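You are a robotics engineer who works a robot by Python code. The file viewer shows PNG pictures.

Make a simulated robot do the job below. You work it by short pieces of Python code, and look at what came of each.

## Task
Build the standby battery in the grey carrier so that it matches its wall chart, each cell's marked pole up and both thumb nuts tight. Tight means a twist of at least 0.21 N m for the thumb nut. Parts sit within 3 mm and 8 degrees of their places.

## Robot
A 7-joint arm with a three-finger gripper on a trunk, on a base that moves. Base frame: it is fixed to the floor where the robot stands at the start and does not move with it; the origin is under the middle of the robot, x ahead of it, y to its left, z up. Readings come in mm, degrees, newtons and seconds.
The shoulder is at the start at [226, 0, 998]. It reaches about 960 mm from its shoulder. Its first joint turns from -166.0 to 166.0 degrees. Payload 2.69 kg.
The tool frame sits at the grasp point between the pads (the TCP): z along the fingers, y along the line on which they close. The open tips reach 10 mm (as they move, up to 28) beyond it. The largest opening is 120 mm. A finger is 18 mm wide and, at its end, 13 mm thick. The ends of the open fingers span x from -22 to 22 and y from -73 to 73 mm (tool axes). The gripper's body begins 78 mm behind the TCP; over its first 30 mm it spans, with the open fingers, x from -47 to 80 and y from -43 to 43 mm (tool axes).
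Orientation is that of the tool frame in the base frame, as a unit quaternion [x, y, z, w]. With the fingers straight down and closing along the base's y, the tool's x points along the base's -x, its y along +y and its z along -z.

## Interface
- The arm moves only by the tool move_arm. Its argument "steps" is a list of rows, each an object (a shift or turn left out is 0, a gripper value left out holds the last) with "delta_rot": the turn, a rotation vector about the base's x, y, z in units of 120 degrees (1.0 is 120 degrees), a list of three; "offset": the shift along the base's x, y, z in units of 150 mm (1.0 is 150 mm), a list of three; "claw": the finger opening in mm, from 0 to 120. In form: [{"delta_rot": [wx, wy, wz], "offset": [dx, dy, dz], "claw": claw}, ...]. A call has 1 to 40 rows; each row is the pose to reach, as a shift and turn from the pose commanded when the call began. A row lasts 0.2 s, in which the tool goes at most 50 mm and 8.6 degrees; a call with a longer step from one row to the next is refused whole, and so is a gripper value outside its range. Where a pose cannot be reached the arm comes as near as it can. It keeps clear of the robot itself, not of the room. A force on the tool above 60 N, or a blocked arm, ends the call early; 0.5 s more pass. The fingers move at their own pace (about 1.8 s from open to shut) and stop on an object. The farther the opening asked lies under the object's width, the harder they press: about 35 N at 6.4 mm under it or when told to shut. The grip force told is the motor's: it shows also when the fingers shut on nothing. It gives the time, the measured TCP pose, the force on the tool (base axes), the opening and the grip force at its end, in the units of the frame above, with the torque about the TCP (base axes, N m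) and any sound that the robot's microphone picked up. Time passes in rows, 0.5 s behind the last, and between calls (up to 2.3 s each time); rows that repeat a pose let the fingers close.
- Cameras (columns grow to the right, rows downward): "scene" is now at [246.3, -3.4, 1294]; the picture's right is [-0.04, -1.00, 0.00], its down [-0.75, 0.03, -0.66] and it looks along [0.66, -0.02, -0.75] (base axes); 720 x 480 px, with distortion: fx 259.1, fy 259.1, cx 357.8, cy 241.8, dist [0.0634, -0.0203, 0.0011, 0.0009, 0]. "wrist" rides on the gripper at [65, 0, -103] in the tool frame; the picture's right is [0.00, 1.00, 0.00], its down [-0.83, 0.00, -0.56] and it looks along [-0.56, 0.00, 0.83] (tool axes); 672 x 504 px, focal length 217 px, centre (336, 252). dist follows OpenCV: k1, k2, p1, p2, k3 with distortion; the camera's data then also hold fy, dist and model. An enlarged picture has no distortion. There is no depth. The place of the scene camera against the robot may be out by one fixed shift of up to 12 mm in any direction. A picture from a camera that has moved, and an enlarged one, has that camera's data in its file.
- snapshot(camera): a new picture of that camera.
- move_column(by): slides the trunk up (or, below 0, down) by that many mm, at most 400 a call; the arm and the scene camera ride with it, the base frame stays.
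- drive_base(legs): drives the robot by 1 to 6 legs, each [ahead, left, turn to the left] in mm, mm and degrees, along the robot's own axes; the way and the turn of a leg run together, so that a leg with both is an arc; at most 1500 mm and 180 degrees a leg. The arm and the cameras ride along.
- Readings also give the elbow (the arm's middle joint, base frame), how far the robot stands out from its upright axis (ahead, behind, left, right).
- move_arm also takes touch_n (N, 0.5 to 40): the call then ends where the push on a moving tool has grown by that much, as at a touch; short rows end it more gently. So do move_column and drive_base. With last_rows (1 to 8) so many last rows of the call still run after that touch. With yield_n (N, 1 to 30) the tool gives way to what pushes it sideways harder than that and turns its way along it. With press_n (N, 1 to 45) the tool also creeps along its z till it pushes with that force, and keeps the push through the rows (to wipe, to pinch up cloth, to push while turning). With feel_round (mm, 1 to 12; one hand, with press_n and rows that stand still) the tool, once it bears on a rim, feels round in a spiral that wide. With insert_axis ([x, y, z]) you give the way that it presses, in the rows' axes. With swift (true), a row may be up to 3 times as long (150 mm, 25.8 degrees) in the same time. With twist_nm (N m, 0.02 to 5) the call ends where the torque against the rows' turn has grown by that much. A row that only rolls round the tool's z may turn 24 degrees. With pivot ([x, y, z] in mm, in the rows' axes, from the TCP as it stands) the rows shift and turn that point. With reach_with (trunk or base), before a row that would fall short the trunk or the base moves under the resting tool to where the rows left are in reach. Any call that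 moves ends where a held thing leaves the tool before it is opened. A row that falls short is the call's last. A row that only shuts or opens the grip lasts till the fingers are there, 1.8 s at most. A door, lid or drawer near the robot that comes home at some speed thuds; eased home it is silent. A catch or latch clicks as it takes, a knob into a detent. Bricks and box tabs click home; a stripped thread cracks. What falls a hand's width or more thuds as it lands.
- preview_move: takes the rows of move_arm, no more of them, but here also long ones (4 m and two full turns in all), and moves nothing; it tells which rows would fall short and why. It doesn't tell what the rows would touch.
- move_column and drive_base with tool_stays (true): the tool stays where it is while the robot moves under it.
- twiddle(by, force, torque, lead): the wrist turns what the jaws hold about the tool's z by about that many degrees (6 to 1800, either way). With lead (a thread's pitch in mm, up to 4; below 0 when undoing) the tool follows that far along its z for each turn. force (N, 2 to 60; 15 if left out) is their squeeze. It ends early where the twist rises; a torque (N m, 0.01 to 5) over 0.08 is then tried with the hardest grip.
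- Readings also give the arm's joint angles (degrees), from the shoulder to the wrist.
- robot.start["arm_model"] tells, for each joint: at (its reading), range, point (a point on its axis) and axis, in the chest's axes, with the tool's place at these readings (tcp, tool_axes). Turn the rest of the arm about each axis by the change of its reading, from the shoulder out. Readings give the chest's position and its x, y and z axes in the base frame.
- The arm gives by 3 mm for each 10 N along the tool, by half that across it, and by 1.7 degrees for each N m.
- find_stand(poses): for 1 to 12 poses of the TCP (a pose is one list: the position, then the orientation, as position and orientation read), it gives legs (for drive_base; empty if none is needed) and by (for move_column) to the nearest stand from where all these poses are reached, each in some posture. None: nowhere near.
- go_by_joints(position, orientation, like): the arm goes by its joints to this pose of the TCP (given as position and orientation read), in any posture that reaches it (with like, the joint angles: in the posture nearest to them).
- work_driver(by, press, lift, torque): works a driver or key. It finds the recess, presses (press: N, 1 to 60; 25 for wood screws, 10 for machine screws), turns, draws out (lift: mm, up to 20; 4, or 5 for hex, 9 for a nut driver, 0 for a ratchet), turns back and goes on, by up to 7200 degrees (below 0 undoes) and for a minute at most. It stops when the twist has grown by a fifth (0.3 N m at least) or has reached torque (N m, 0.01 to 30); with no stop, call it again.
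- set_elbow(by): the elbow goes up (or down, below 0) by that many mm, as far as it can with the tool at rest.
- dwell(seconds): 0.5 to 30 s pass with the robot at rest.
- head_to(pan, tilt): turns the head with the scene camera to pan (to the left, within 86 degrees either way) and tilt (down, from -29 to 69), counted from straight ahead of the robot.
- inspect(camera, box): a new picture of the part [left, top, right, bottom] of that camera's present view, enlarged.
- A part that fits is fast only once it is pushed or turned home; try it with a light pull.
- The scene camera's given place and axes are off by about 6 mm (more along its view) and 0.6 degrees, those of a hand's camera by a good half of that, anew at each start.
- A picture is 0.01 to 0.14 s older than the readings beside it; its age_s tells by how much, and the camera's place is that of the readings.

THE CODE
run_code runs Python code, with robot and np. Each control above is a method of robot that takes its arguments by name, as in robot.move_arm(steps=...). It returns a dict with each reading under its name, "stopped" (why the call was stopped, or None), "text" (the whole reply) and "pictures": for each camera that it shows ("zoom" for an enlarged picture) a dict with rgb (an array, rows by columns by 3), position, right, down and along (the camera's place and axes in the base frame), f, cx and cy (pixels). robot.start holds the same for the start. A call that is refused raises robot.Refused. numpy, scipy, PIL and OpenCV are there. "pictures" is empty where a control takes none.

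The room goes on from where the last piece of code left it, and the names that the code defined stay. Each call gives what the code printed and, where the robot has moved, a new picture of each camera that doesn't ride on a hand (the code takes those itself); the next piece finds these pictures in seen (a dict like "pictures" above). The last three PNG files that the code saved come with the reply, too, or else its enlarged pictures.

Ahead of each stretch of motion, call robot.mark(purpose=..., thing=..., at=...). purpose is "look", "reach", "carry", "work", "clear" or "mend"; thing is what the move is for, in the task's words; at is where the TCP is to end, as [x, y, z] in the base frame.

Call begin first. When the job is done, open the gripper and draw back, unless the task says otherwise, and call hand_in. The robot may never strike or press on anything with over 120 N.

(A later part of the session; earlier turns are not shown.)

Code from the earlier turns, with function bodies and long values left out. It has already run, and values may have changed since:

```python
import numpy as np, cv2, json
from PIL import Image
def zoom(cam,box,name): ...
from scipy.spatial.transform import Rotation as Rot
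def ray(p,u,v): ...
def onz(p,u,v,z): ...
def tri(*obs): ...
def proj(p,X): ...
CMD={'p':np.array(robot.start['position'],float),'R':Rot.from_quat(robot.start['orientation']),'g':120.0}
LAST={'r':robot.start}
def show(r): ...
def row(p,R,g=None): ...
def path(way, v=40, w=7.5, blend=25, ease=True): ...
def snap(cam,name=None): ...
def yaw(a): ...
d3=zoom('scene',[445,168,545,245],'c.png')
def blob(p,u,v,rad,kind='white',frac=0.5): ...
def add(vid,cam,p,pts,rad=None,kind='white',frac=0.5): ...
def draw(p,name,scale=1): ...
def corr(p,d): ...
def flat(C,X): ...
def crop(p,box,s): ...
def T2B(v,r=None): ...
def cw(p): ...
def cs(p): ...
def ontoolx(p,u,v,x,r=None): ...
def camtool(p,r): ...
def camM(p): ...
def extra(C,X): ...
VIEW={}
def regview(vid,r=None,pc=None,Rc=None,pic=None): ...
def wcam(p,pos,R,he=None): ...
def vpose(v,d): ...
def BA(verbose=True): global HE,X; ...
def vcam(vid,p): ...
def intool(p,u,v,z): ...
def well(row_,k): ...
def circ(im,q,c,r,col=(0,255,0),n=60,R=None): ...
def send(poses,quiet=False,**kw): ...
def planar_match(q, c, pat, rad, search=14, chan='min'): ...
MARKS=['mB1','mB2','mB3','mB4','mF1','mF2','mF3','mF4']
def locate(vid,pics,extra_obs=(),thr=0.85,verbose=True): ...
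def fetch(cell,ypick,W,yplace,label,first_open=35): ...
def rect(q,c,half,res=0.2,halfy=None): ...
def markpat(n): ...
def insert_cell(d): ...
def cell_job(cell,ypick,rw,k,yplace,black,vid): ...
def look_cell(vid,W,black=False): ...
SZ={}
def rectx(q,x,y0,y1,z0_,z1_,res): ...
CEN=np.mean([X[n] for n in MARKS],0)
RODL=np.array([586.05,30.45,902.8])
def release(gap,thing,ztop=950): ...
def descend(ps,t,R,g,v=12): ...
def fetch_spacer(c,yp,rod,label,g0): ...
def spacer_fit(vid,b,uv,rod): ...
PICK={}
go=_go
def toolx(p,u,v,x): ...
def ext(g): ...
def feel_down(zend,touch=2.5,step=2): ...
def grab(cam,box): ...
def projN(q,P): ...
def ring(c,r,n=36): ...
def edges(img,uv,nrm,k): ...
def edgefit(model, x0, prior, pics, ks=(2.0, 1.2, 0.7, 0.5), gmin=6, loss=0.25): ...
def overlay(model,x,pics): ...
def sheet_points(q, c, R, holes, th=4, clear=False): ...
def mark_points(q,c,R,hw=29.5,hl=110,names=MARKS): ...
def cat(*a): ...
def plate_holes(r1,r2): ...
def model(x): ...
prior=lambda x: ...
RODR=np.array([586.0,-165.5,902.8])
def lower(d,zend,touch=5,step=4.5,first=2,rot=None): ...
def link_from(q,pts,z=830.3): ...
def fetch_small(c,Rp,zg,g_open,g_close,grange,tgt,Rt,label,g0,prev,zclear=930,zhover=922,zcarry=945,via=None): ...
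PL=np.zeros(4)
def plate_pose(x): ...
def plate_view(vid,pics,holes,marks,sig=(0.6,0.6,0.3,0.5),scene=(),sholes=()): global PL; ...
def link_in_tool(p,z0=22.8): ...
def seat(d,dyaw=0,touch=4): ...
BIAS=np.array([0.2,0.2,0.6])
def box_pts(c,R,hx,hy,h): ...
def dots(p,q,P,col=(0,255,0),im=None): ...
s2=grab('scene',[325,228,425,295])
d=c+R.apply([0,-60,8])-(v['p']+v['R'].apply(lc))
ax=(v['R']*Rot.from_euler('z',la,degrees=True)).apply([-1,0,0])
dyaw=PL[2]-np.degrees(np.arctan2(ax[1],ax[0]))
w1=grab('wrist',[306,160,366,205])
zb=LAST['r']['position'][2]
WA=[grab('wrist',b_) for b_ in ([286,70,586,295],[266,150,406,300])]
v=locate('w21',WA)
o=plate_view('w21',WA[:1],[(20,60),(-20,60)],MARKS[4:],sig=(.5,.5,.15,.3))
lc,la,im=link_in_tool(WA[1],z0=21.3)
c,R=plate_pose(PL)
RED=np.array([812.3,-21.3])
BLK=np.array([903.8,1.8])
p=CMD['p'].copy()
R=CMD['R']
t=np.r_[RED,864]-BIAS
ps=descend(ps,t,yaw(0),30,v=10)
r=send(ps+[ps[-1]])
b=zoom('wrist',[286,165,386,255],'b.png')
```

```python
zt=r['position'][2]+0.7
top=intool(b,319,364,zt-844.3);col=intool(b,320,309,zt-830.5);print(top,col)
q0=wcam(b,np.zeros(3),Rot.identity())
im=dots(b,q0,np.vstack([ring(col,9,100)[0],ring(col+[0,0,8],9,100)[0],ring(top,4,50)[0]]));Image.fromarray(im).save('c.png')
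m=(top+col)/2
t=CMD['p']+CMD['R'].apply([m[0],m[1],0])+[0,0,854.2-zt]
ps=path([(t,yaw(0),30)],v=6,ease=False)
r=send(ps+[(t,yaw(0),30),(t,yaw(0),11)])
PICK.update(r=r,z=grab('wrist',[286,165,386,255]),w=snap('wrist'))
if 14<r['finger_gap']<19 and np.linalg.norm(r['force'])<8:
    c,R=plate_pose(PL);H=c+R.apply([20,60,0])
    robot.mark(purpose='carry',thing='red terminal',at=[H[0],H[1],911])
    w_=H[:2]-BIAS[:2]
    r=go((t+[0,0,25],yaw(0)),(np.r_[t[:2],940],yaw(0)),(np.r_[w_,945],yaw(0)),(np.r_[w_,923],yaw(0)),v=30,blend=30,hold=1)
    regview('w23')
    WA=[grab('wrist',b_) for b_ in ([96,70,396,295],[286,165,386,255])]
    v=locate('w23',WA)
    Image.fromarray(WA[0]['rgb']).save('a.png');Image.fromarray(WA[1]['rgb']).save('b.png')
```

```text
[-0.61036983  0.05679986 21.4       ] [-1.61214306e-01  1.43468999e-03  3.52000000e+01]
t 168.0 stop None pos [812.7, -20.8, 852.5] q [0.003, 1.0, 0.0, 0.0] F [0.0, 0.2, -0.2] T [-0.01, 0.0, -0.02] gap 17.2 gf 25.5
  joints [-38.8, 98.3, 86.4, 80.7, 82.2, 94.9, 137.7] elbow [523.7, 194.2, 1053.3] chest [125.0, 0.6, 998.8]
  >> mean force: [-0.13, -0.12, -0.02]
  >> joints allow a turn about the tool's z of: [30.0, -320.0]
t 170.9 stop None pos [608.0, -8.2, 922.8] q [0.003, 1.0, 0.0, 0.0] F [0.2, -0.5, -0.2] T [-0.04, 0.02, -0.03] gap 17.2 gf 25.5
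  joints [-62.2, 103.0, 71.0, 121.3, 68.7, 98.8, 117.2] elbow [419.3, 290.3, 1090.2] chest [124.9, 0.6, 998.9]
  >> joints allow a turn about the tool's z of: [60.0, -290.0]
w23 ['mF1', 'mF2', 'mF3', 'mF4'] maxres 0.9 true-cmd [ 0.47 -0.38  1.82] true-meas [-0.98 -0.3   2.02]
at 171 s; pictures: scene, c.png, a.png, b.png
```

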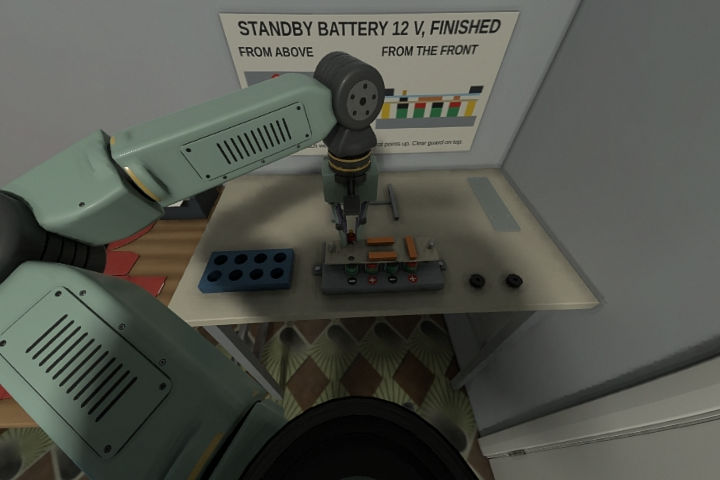

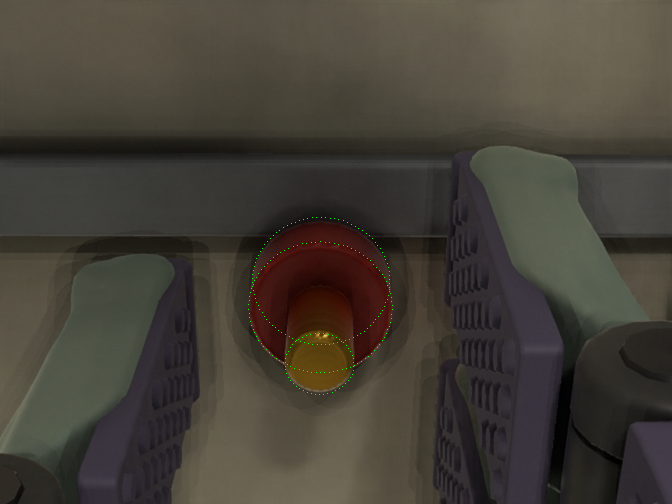

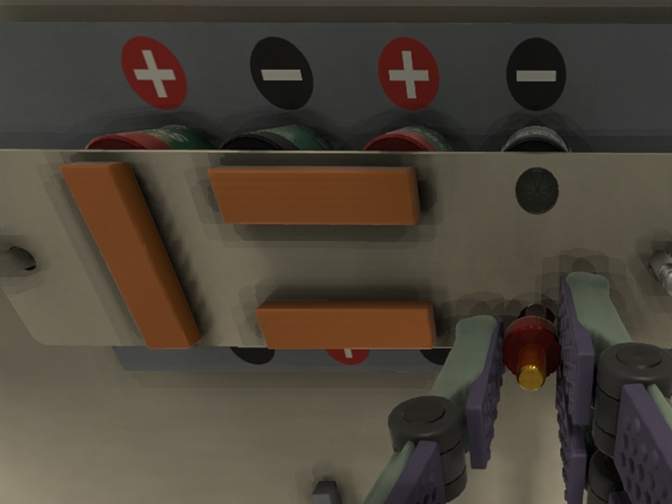

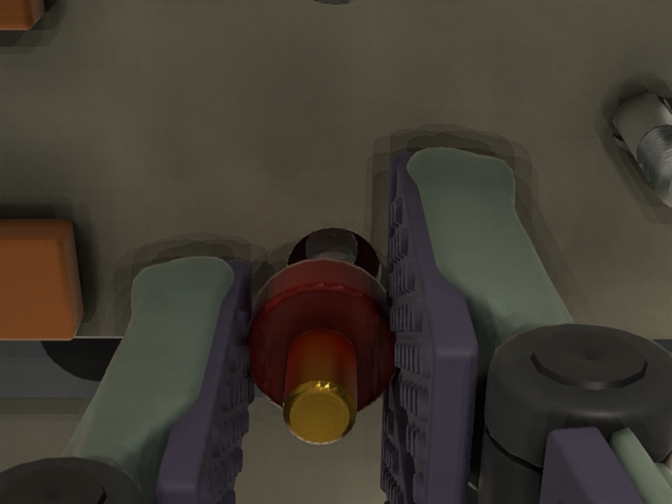

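```python
o=plate_view('w23',WA,[(-20,60)],MARKS[4:],sig=(.4,.4,.1,.3))
b=WA[1];zt=853.7
top=intool(b,320,414,zt-844.0);col=intool(b,322,351,zt-830.5);print(top,col)
q0=wcam(b,np.zeros(3),Rot.identity());c,R=plate_pose(PL);H=c+R.apply([20,60,0]);v=VIEW['w23']
im=dots(b,q0,np.vstack([ring(col,9,100)[0],ring(col+[0,0,8],9,100)[0],ring(top,4,50)[0]]))
im=dots(b,vcam('w23',b),ring(H,6.27,80)[0],(255,255,0),im);Image.fromarray(im).save('c.png')
m=np.r_[(top[:2]+col[:2])/2,col[2]+8]
d=H-(v['p']+v['R'].apply(m));print(d)
if np.abs(d[:2]).max()<2.5:
    r=seat(d)
    regview('w24');WA=[grab('wrist',b_) for b_ in ([96,70,396,295],[286,165,386,255])]
    v=locate('w24',WA);o=plate_view('w24',WA,[(-20,60)],MARKS[4:],sig=(.4,.4,.1,.3))
    print('left',H-(v['p']+v['R'].apply(m)))
    Image.fromarray(WA[1]['rgb']).save('b.png');s1=zoom('scene',[325,225,385,270],'a.png')
```

```text
edges used [180, 0] median res mm 0.05155952285708368
w23 true-cmd [ 0.53 -0.65  2.47] [ 0.21  0.   -0.21] true-meas [-0.92 -0.57  2.67] plate [ 0.84  0.45  0.01 -0.92]
[-0.49371193  0.31947146  9.7       ] [ 0.15316978  0.38627644 23.2       ]
[ -0.49903191   1.31210883 -14.88989861]
t 173.1 stop stopped in row 8: the force on the tool changed by as much as was asked; the commanded pose now lies on the row's line, as far along as the tool got pos [607.4, -6.2, 907.8] q [0.003, 1.0, 0.0, 0.0] F [0.0, 0.2, 0.8] T [0.03, 0.0, -0.01] gap 17.2 gf 25.6
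  joints [-62.7, 101.9, 72.5, 122.5, 70.3, 97.9, 117.2] elbow [416.2, 295.8, 1084.2] chest [125.0, 0.6, 998.8]
  >> joints allow a turn about the tool's z of: [60.0, -290.0]
  >> stopped in row 8: the force on the tool changed by as much as was asked; the commanded pose now lies on the row's line, as far along as the tool got
went down 15.0 of 14.9
w24 ['mF1', 'mF2', 'mF3', 'mF4'] maxres 1.0 true-cmd [0.4  0.45 2.23] true-meas [-0.94 -0.16  2.23]
edges used [180, 13] median res mm 0.044395374452456136
w24 true-cmd [0.47 0.38 2.65] [ 0.1  0.  -0.2] true-meas [-0.88 -0.23  2.65] plate [ 0.86  0.72  0.01 -0.94]
left [ 0.06194566 -0.96970582  0.12899462]
at 173 s; pictures: scene, c.png, b.png, a.png
```

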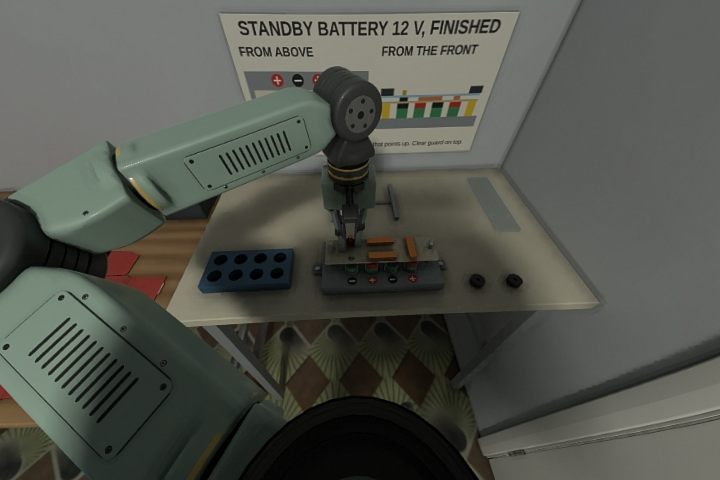

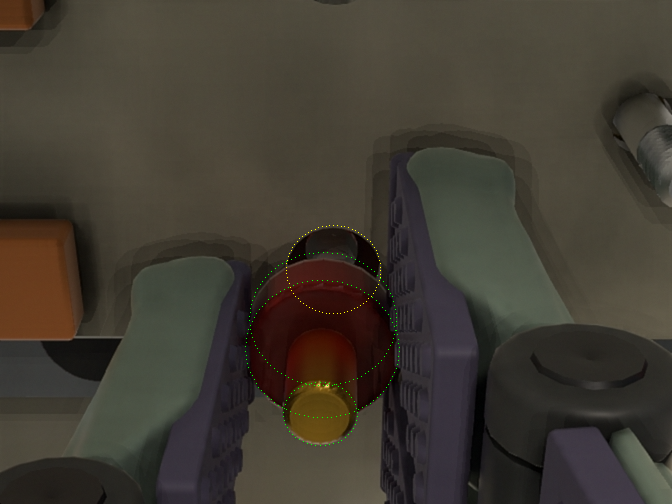

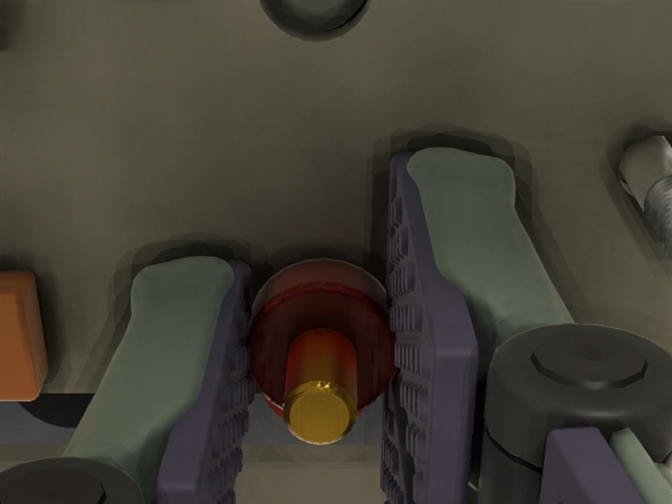

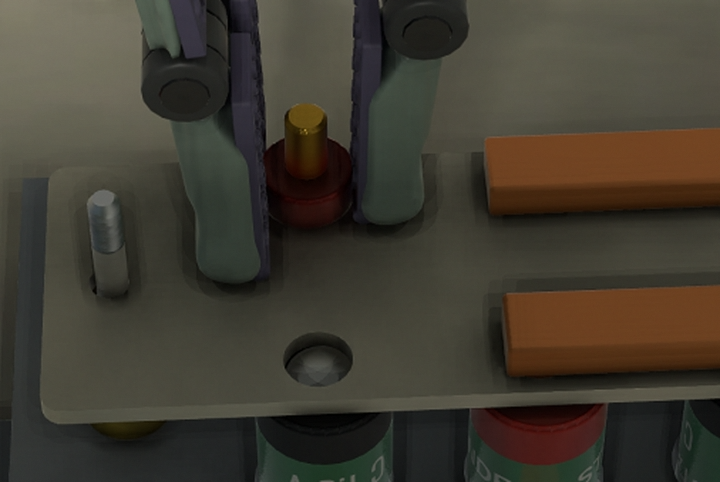

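```python
RB=Rot.from_euler('y',-6,degrees=True)*yaw(0)
BIAS=np.array([0.4,0.2,1.5])
t=np.array([BLK[0]-2.7,BLK[1],864])-BIAS
print(robot.preview_move(steps=[row(t+[0,0,55],RB),row(t-[0,0,12],RB)])['text'])
release(27,'red terminal');p=CMD['p'].copy();R=CMD['R']
robot.mark(purpose='reach',thing='black terminal',at=[BLK[0]-2.7,BLK[1],854])
ps=path([(np.r_[p[:2],950],R,27),(np.r_[t[0]-12,t[1],918],RB,30),(np.r_[t[:2],885],RB,30)],v=34,blend=18)
ps=descend(ps,t,RB,30,v=10)
r=send(ps+[ps[-1]])
regview('w25')
b=zoom('wrist',[286,165,386,255],'b.png');s1=zoom('scene',[315,150,375,195],'a.png')
```

```text
every row is in reach
t 177.0 stop None pos [900.7, 1.5, 861.2] q [0.001, 0.999, -0.002, 0.051] F [0.7, -0.1, 0.0] T [-0.02, -0.02, -0.01] gap 29.0 gf 0.0
  joints [-30.7, 97.8, 86.5, 60.3, 87.7, 91.6, 150.2] elbow [552.3, 151.0, 1047.6] chest [125.0, 0.6, 998.8]
  >> joints allow a turn about the tool's z of: [20.0, -320.0]
at 177 s; pictures: scene, b.png, a.png
```

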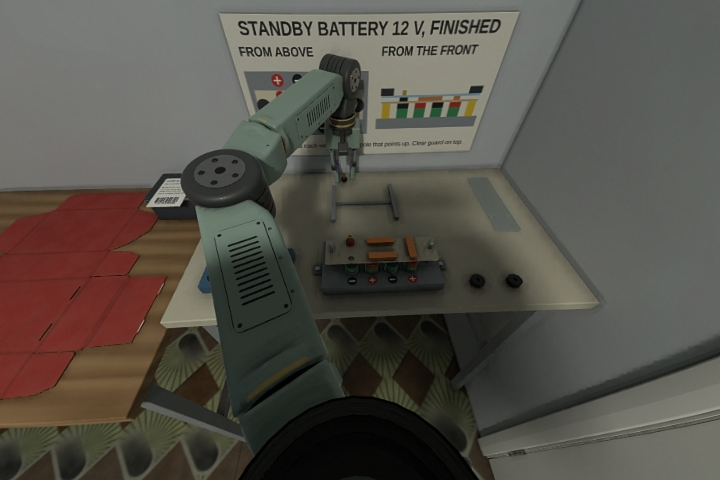

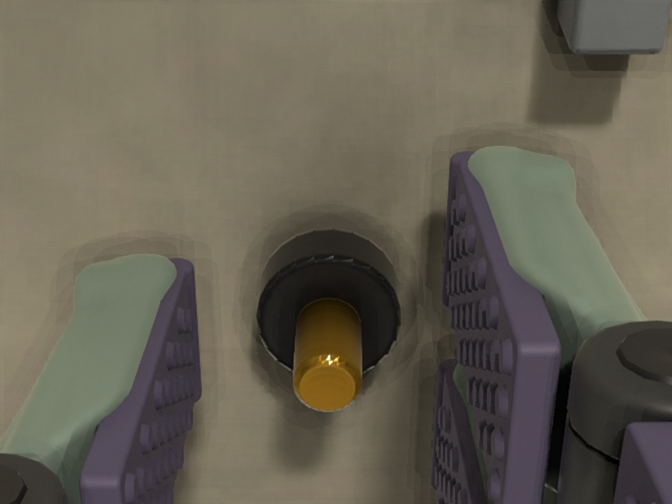

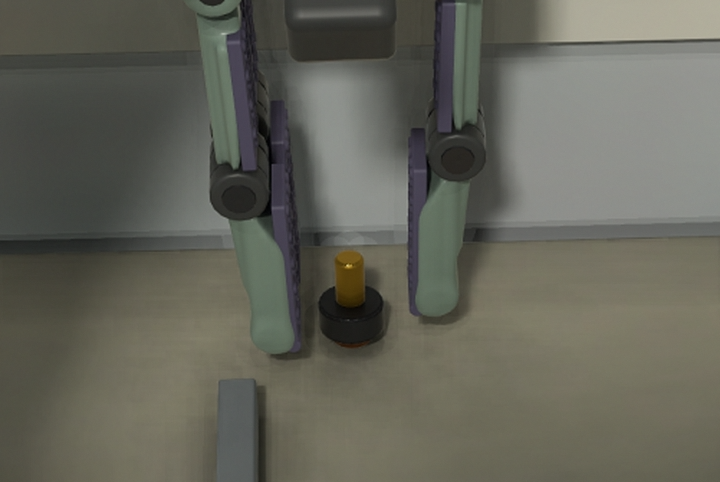

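```python
pt=np.array(r['position'])+[-0.5,0,1.3];q=wcam(b,pt,RB)
top=onz(q,327,385,843.5);col=onz(q,328,319,830.3);print(top,col)
m=(top+col)/2
t=CMD['p']+np.array([m[0]-2.7,m[1],853.6])-pt;print(t-CMD['p'])
ps=path([(t,RB,30)],v=6,ease=False)
r=send(ps+[(t,RB,30),(t,RB,11)])
PICK.update(r=r,z=grab('wrist',[286,165,386,255]),w=snap('wrist'))
if 14<r['finger_gap']<19 and np.linalg.norm(r['force'])<8:
    c,R=plate_pose(PL);H=c+R.apply([-20,60,0])
    robot.mark(purpose='carry',thing='black terminal',at=[H[0]-2.7,H[1],911])
    w_=H[:2]-BIAS[:2]-[2.7,0]
    r=go((t+[0,0,25],RB),(np.r_[t[0]-20,t[1],940],RB),(np.r_[w_[0]+70,w_[1],952],RB),(np.r_[w_,950],RB),(np.r_[w_,922],RB),v=30,blend=25,hold=1)
    regview('w26')
    WA=[grab('wrist',b_) for b_ in ([96,90,396,315],[286,165,386,255])]
    v=locate('w26',WA)
    Image.fromarray(WA[0]['rgb']).save('a.png');Image.fromarray(WA[1]['rgb']).save('b.png');Image.fromarray(PICK['z']['rgb']).save('c.png')
```

```text
[904.4577148    2.50724317 843.5       ] [903.76103342   2.52630307 830.3       ]
[ 1.20937411  1.01677312 -8.9       ]
t 178.7 stop None pos [901.9, 2.5, 854.0] q [0.001, 0.999, -0.002, 0.051] F [0.5, -0.6, 0.7] T [0.01, 0.03, 0.01] gap 17.1 gf 26.1
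  joints [-30.7, 97.2, 86.9, 60.1, 88.0, 91.0, 150.4] elbow [552.1, 151.9, 1045.1] chest [125.0, 0.6, 998.8]
  >> mean force: [0.0, 0.11, -0.1]
  >> joints allow a turn about the tool's z of: [20.0, -320.0]
t 182.5 stop None pos [564.3, -6.6, 923.4] q [0.001, 0.999, 0.0, 0.051] F [0.2, 0.2, 0.0] T [-0.03, -0.01, -0.02] gap 17.1 gf 25.9
  joints [-68.3, 102.5, 66.0, 133.0, 69.8, 96.1, 111.6] elbow [384.7, 310.7, 1089.6] chest [125.0, 0.6, 998.8]
  >> joints allow a turn about the tool's z of: [60.0, -90.0]
w26 ['mF1', 'mF2', 'mF3', 'mF4'] maxres 0.56 true-cmd [-0.03 -1.32  2.46] true-meas [-0.65 -1.64  1.06]
at 183 s; pictures: scene, a.png, b.png, c.png
```

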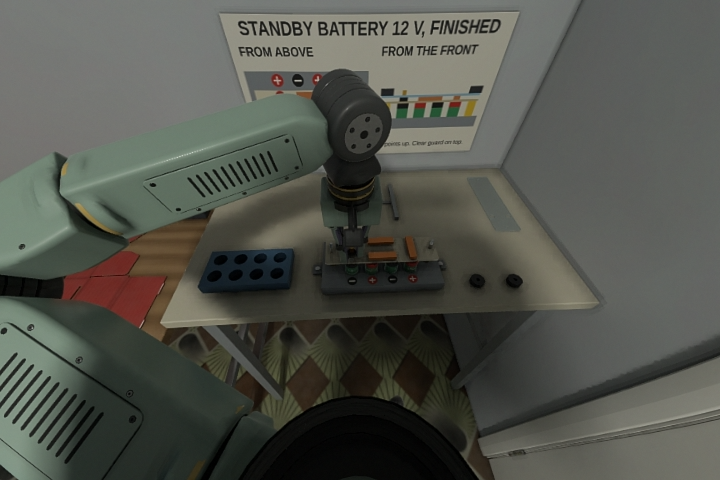

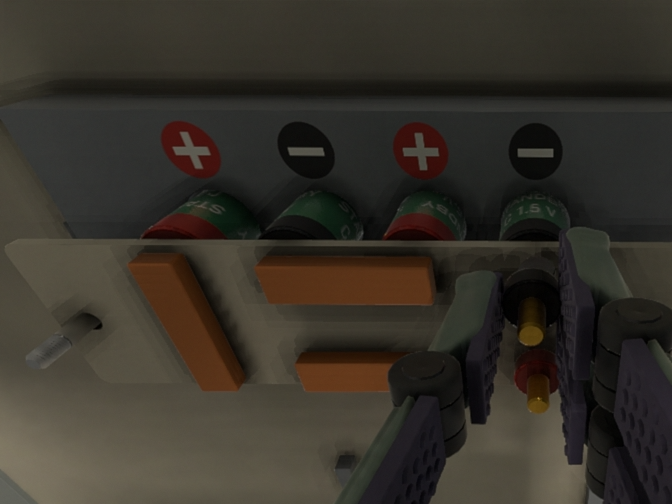

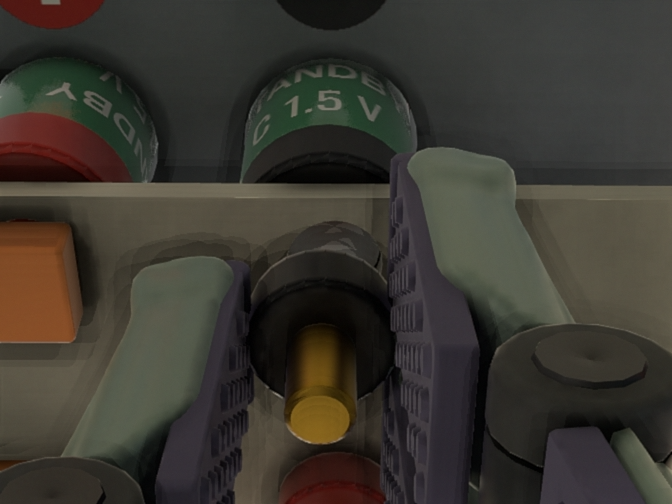

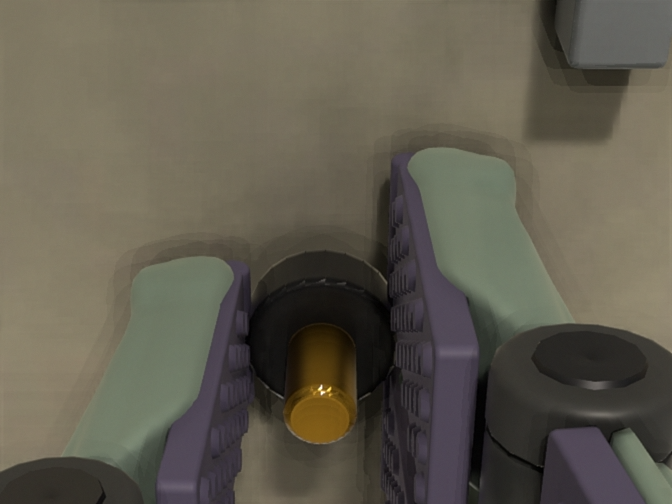

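```python
o=plate_view('w26',WA,[(-20,60)],MARKS[4:],sig=(.3,.3,.1,.3))
b=WA[1];v=VIEW['w26']
q0=wcam(b,np.array([0,0,854.4]),RB)
top=onz(q0,320,416,843.5);col=onz(q0,322,345,830.3);print(top,col)
c,R=plate_pose(PL);H=c+R.apply([-20,60,0])
im=dots(b,q0,np.vstack([ring(col,9,100)[0],ring(col-[0,0,8],9,100)[0],ring(top,4,50)[0]]))
im=dots(b,vcam('w26',b),ring(H,6.27,80)[0],(255,255,0),im);Image.fromarray(im).save('c.png')
m=RB.inv().apply(np.r_[(top[:2]+col[:2])/2,822.3-854.4])
d=H-(v['p']+v['R'].apply(m));print(d)
if np.abs(d[:2]).max()<2.5:
    r=seat(d)
    regview('w27');WA=[grab('wrist',b_) for b_ in ([96,90,396,315],[286,165,386,255])]
    v=locate('w27',WA)
    print('left',H-(v['p']+v['R'].apply(m)))
    Image.fromarray(WA[1]['rgb']).save('b.png');s1=zoom('scene',[325,230,385,275],'a.png')
```

```text
edges used [158, 37] median res mm 0.06452203791707868
w26 true-cmd [-0.02 -1.4   2.69] [ 0.04  0.09 -0.07] true-meas [-0.63 -1.72  1.29] plate [ 0.85  0.84  0.01 -0.94]
[2.73706411e+00 3.00318792e-01 8.43500000e+02] [2.09767059e+00 3.75385151e-01 8.30300000e+02]
[  0.7308973    1.36108334 -13.2193623 ]
t 184.6 stop stopped in row 8: the force on the tool changed by as much as was asked; the commanded pose now lies on the row's line, as far along as the tool got pos [564.2, -5.7, 908.7] q [0.001, 0.999, 0.0, 0.051] F [0.0, -0.3, 1.0] T [0.03, 0.03, 0.01] gap 17.1 gf 25.1
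  joints [-68.8, 101.4, 67.8, 134.0, 71.7, 95.3, 111.7] elbow [384.2, 316.1, 1083.3] chest [125.0, 0.6, 998.8]
  >> joints allow a turn about the tool's z of: [60.0, -100.0]
  >> stopped in row 8: the force on the tool changed by as much as was asked; the commanded pose now lies on the row's line, as far along as the tool got
went down 14.7 of 13.2
w27 ['mF1', 'mF2', 'mF3', 'mF4'] maxres 0.61 true-cmd [-0.46 -0.53  2.11] true-meas [-0.25 -0.4   2.11]
left [ 0.45105909 -0.82358327  0.65743083]
at 185 s; pictures: scene, c.png, b.png, a.png
```

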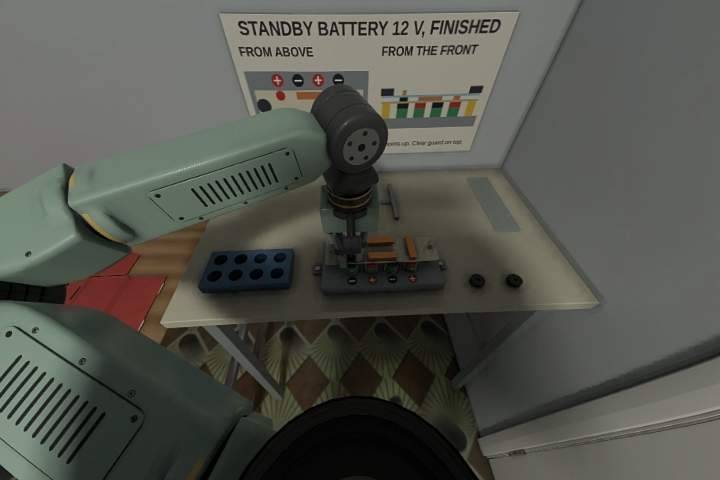

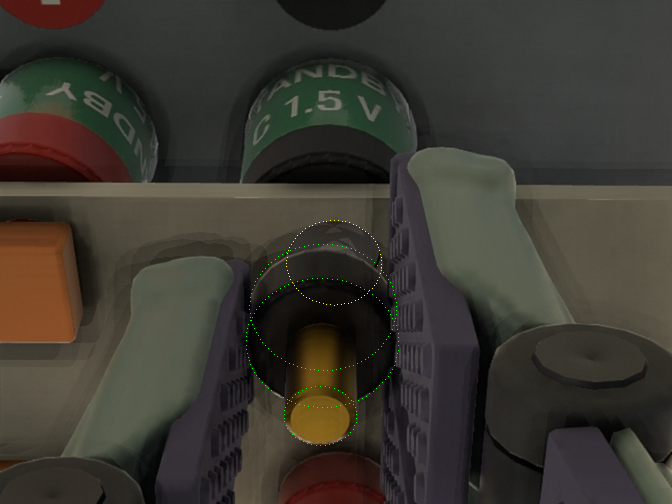

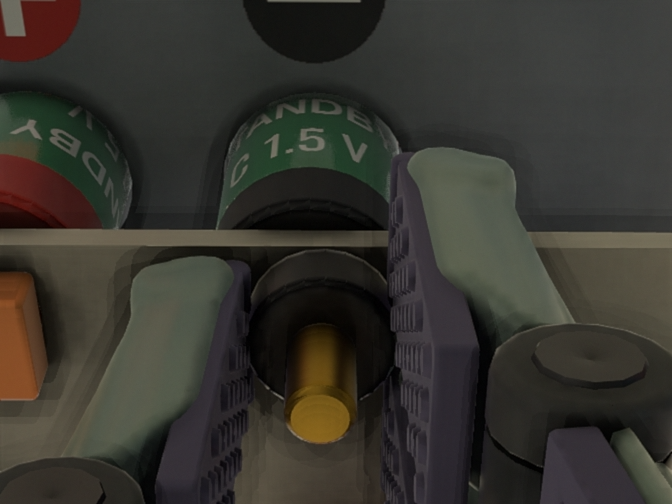

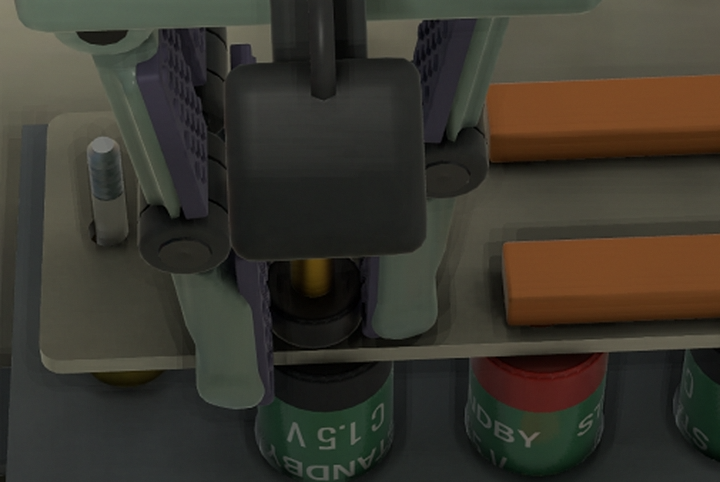

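```python
G=cs(SZ['guard'])
gn=onz(G,439,392,823.7);gf=onz(G,252,76,823.7);t1=onz(G,346,323,823.7);t2=onz(G,449,320,823.7)
print(gn,gf,t1,t2,np.linalg.norm(gf-gn),np.linalg.norm(t1-t2),np.linalg.norm((t1+t2)/2-gn))
print([onz(G,*uv,823.7).round(1) for uv in ((178,63),(310,59),(532,412),(370,418))])
print('hole d',np.linalg.norm(onz(G,329,323,823.7)-onz(G,363,323,823.7)),np.linalg.norm(onz(G,427,392,823.7)-onz(G,451,392,823.7)))
gn2=onz(cs(d3),434,369,823.7);gf2=onz(cs(d3),259,73,823.7);print(gn2,gf2)
GC=(gn+gf+gn2+gf2)/4;ga=np.degrees(np.arctan2((gf-gn+gf2-gn2)[1],(gf-gn+gf2-gn2)[0]));print(GC,ga)
print('right edge',onz(G,700,448,819.7).round(1),onz(G,420,52,819.7).round(1))
print(robot.preview_move(steps=[row([680,-200,950],yaw(90)),row([GC[0],GC[1],920],yaw(179.5)),row([GC[0],GC[1],845],yaw(179.5))])['text'])
```

```text
[ 690.10028296 -387.74726602  823.7       ] [ 885.97636248 -389.48256073  823.7       ] [ 727.98060874 -368.28941655  823.7       ] [ 727.69375308 -408.08134968  823.7       ] 195.8837659813424 39.79296707213502 37.73944108836846
[array([ 897.2, -360.2,  823.7]), array([ 897.4, -419.9,  823.7]), array([ 678.4, -417. ,  823.7]), array([ 678.4, -357.2,  823.7])]
hole d 12.907836659298408 8.77873115432115
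[ 689.27796992 -387.55037632  823.7       ] [ 885.48295119 -389.24708109  823.7       ]
[ 787.70939164 -388.50682104  823.7       ] -0.5015138020441886
right edge [ 661.6 -472.5  819.7] [ 906.  -475.2  819.7]
every row is in reach
at 185 s; pictures: scene
```

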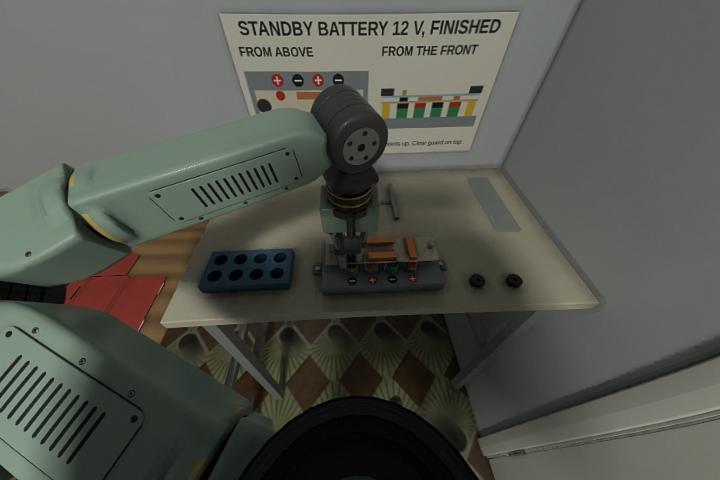

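```python
release(27,'black terminal');p=CMD['p'].copy();R=CMD['R']
gy=180+ga
t=np.array([GC[0],GC[1],853])-BIAS
robot.mark(purpose='reach',thing='clear guard',at=[GC[0],GC[1],846])
ps=path([(np.r_[p[:2],955],R,27),([680,-200,965],yaw(90),50),(np.r_[t[:2],925],yaw(gy),70),(np.r_[t[:2],872],yaw(gy),70)],v=34,w=8,blend=22)
ps=descend(ps,t,yaw(gy),70,v=10);print(len(ps))
r=send(ps)
if not r['stopped']:
    r=feel_down(837)
a=zoom('wrist',[176,0,496,360],'a.png');s1=zoom('scene',[450,168,540,240],'b.png')
```

```text
30
t 191.6 stop None pos [788.2, -387.5, 852.1] q [1.0, -0.004, 0.0, -0.001] F [-0.3, -0.2, -0.4] T [0.02, 0.0, -0.01] gap 69.6 gf 0.0
  joints [11.6, 103.1, 101.7, 46.6, 72.6, 90.8, -56.6] elbow [566.5, -104.6, 1074.6] chest [126.0, -0.9, 997.2]
  >> joints allow a turn about the tool's z of: [230.0, -120.0]
t 193.1 stop stopped in row 5: the force on the tool changed by as much as was asked; the commanded pose now lies on the row's line, as far along as the tool got pos [788.1, -388.0, 845.9] q [1.0, -0.004, 0.0, -0.001] F [0.1, 0.0, 0.6] T [-0.01, -0.01, -0.04] gap 69.6 gf 0.1
  joints [11.3, 102.7, 101.8, 47.3, 72.7, 90.2, -56.9] elbow [566.0, -102.7, 1070.5] chest [126.0, -0.8, 997.2]
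  >> joints allow a turn about the tool's z of: [230.0, -120.0]
  >> stopped in row 5: the force on the tool changed by as much as was asked; the commanded pose now lies on the row's line, as far along as the tool got
at 193 s; pictures: scene, a.png, b.png
```

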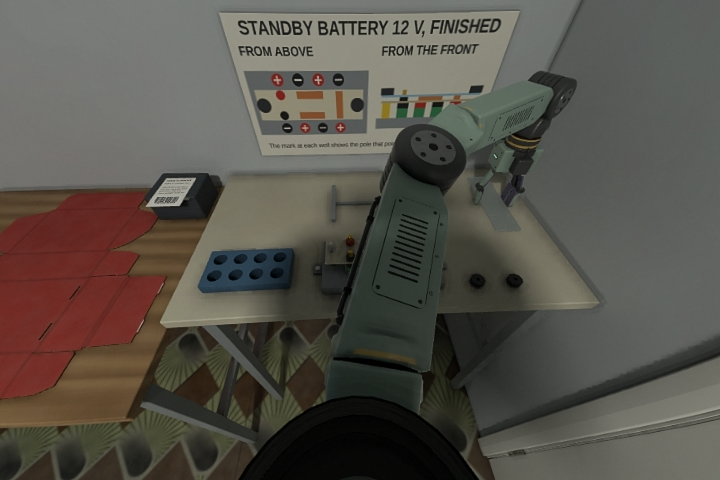

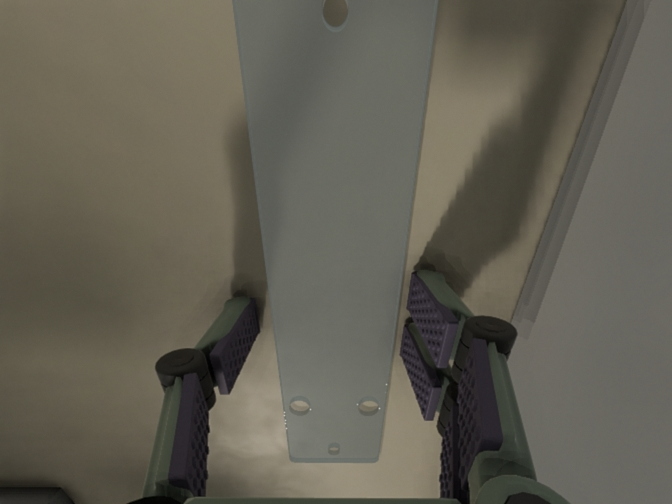

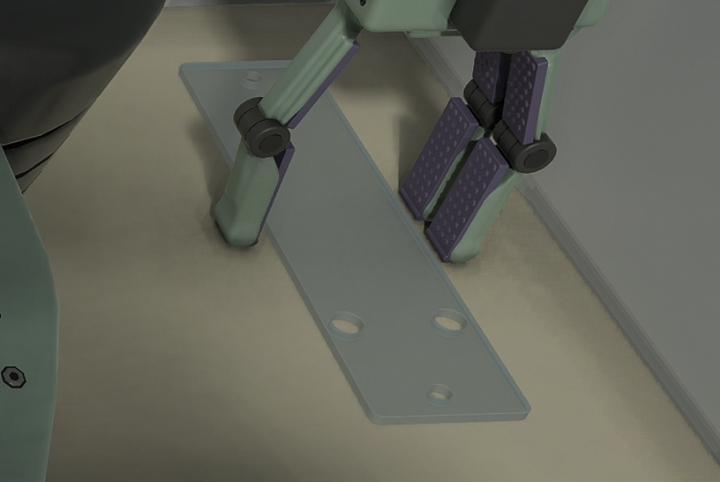

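```python
p=CMD['p'].copy();R=CMD['R']
r=send([(p+[0,0,1.4],R,64),(p+[0,0,1.4],R,50)])
if 54<r['finger_gap']<61:
    robot.mark(purpose='carry',thing='clear guard',at=[CEN[0],CEN[1],914])
    w_=CEN[:2]-BIAS[:2]
    r=go((p+[0,0,25],R),(np.r_[p[0]-10,p[1]+15,950],R),(np.r_[w_,956],yaw(90)),(np.r_[w_,936],yaw(90)),v=28,w=6,blend=35,hold=1)
    regview('w28')
    WA=[grab('wrist',b_) for b_ in ([290,0,370,60],[236,70,436,220],[286,265,386,340])]
    SA=[grab('scene',b_) for b_ in ([310,218,390,298],[375,215,455,295])]
    v=locate('w28',WA)
    Image.fromarray(np.hstack([WA[0]['rgb'],WA[2]['rgb']])).save('a.png');Image.fromarray(WA[1]['rgb']).save('b.png');Image.fromarray(np.hstack([s['rgb'] for s in SA])).save('c.png')
```

```text
t 194.0 stop None pos [788.3, -388.8, 846.8] q [1.0, -0.004, 0.0, 0.0] F [-0.2, 0.1, 1.0] T [-0.01, -0.09, -0.04] gap 59.1 gf 30.3
  joints [11.4, 102.8, 101.8, 47.3, 72.7, 90.2, -56.9] elbow [562.9, -103.3, 1071.7] chest [125.9, -0.8, 997.2]
  >> joints allow a turn about the tool's z of: [230.0, -120.0]
t 198.8 stop None pos [585.6, -66.4, 936.8] q [-0.706, 0.708, -0.001, 0.0] F [-0.9, -0.6, -0.1] T [0.01, 0.01, 0.03] gap 59.1 gf 29.3
  joints [-54.0, 102.9, 68.0, 123.1, 66.8, 100.5, 16.3] elbow [453.7, 261.6, 1092.1] chest [126.1, -0.8, 997.2]
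  >> joints allow a turn about the tool's z of: [160.0, -190.0]
w28 [] maxres None true-cmd [0.04 0.62 0.4 ] true-meas [-0.04 -0.62 -0.4 ]
at 199 s; pictures: scene, a.png, b.png, c.png
```

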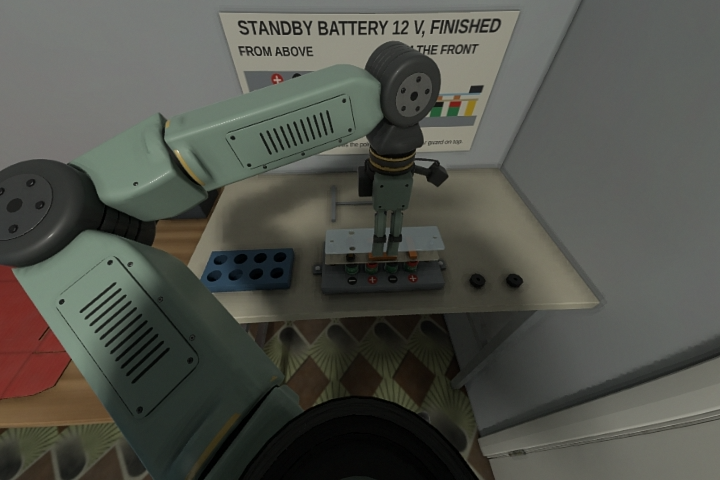

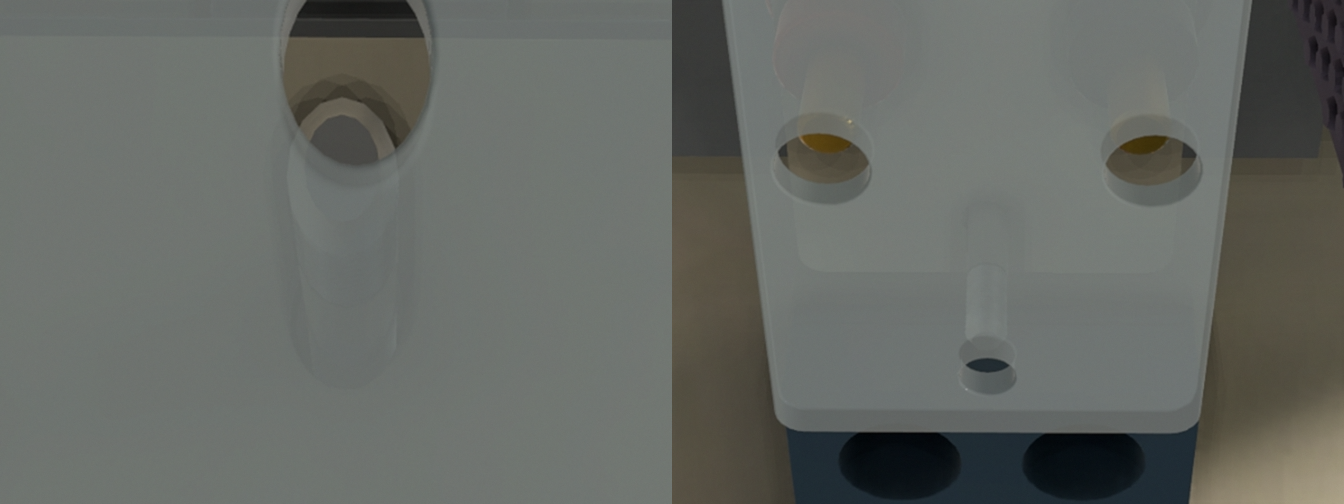

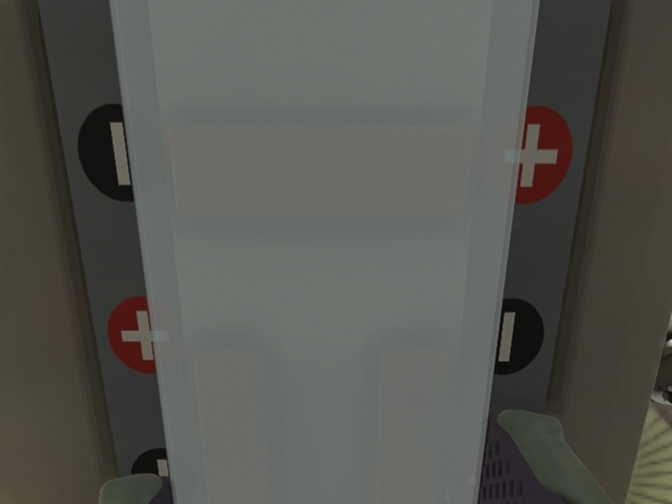

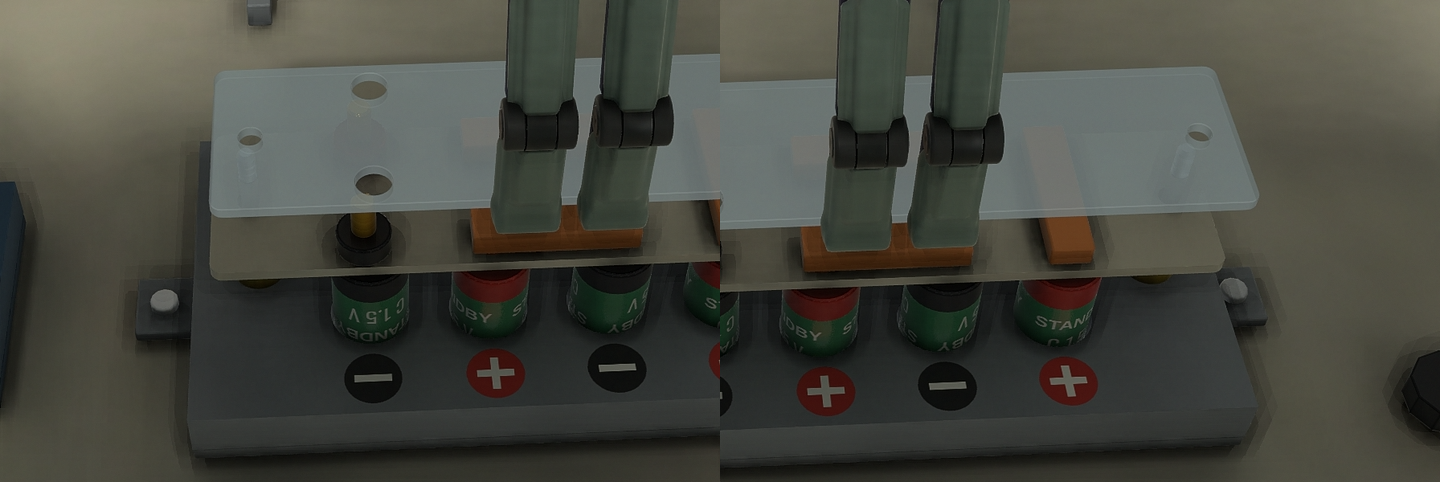

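```python
v=VIEW['w28']
def gmodel(x):
    c=np.array([CEN[0],CEN[1],915])+x[:3];R=Rot.from_rotvec(np.radians(x[3:6]))
    H=[(20,60,6.3+x[15]),(-20,60,6.3+x[15]),(0,98,3.9+x[16]),(0,-98,3.9+x[16])];out=[]
    tp,tR=vpose(v,x[6:12])
    for i,p in enumerate(WA):
        q=wcam(p,tp,tR);out.append((q,*cat(sheet_points(q,c,R,H),mark_points(q,c,R,hw=30.5,names=['mB4','mF4','mB3','mF3']))))
    for p in SA:
        q=cs(p);q['position']=q['position']+x[12:15]
        out.append((q,*cat(sheet_points(q,c,R,H),mark_points(q,c,R,names=MARKS[4:]))))
    return out
prior=lambda x:x/np.array([5,5,5,2,2,2,1,1,1.5,.2,.2,.2,1,1,1,.5,.5])
x0=np.zeros(17);x0[:3]=[-0.8,-1.5,-1];x0[8]=1
x=edgefit(gmodel,x0,prior,WA+SA,ks=(2,1.5,1.0,0.7,0.5))
print(x.round(2))
c=np.array([CEN[0],CEN[1],915])+x[:3];R=Rot.from_rotvec(np.radians(x[3:6]))
dL=RODL-c-R.apply([0,98,-4]);dR=RODR-c-R.apply([0,-98,-4]);print('L',dL.round(2),'R',dR.round(2))
o=overlay(gmodel,x,WA+SA)
tp,tR=vpose(v,x[6:12])
for i in (0,2): dots(WA[i],wcam(WA[i],tp,tR),np.vstack([ring(RODR,2,40)[0],ring(RODL,2,30)[0]]),(255,255,0),o[i])
Image.fromarray(np.hstack([o[0],o[2]])).save('a.png');Image.fromarray(np.hstack(o[3:])).save('b.png');Image.fromarray(o[1]).save('c.png')
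```

```text
edges used [21, 68, 76, 198, 140] median res mm 0.03170472303101011
[-0.36 -1.97 -3.21 -0.12  0.16 -0.23  0.03 -0.13  0.16 -0.01  0.34 -0.05
  0.04  0.08  0.09 -0.3   0.02]
L [ 0.11  1.87 -4.79] R [ 0.83  1.92 -5.19]
at 199 s; pictures: a.png, b.png, c.png
```

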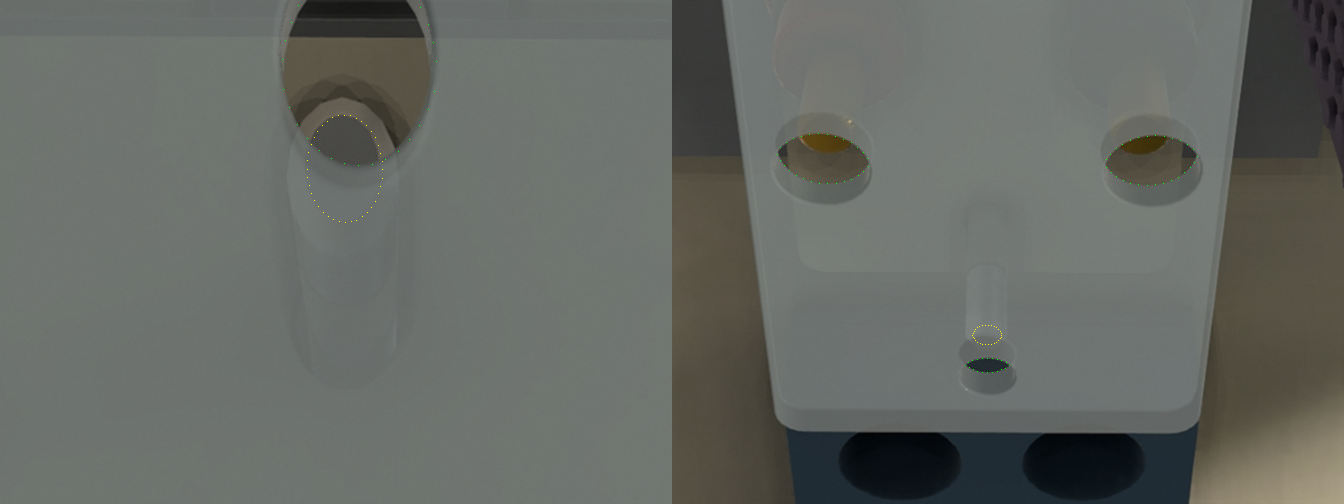

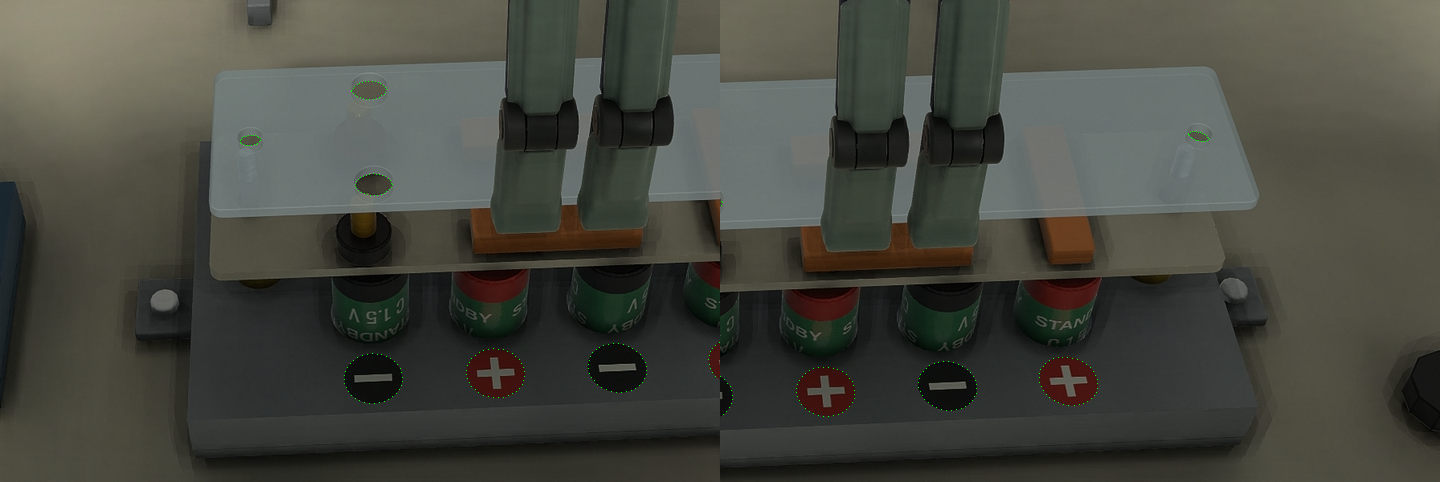

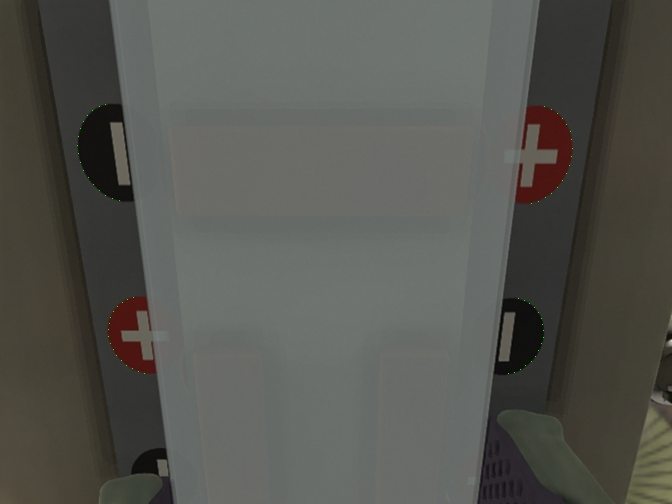

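```python
zb=LAST['r']['position'][2]
r=lower([0.45,1.75],CMD['p'][2]-26,touch=4,step=3,first=0.8,rot=[0.05,-0.1,0.2])
print('went down',zb-r['position'][2],'of 20.4')
a=zoom('wrist',[176,0,496,360],'a.png');b=zoom('scene',[310,215,455,305],'b.png')
```

```text
t 200.9 stop stopped in row 8: the force on the tool changed by as much as was asked; the commanded pose now lies on the row's line, as far along as the tool got pos [584.8, -63.4, 920.0] q [-0.706, 0.708, -0.001, -0.001] F [0.9, 0.2, 0.8] T [-0.01, -0.01, 0.03] gap 59.1 gf 29.6
  joints [-54.4, 101.8, 69.7, 124.5, 68.5, 99.4, 16.1] elbow [455.6, 265.2, 1081.7] chest [126.0, -0.8, 997.2]
  >> joints allow a turn about the tool's z of: [160.0, -190.0]
  >> stopped in row 8: the force on the tool changed by as much as was asked; the commanded pose now lies on the row's line, as far along as the tool got
went down 16.799999999999955 of 20.4
at 201 s; pictures: scene, a.png, b.png
```

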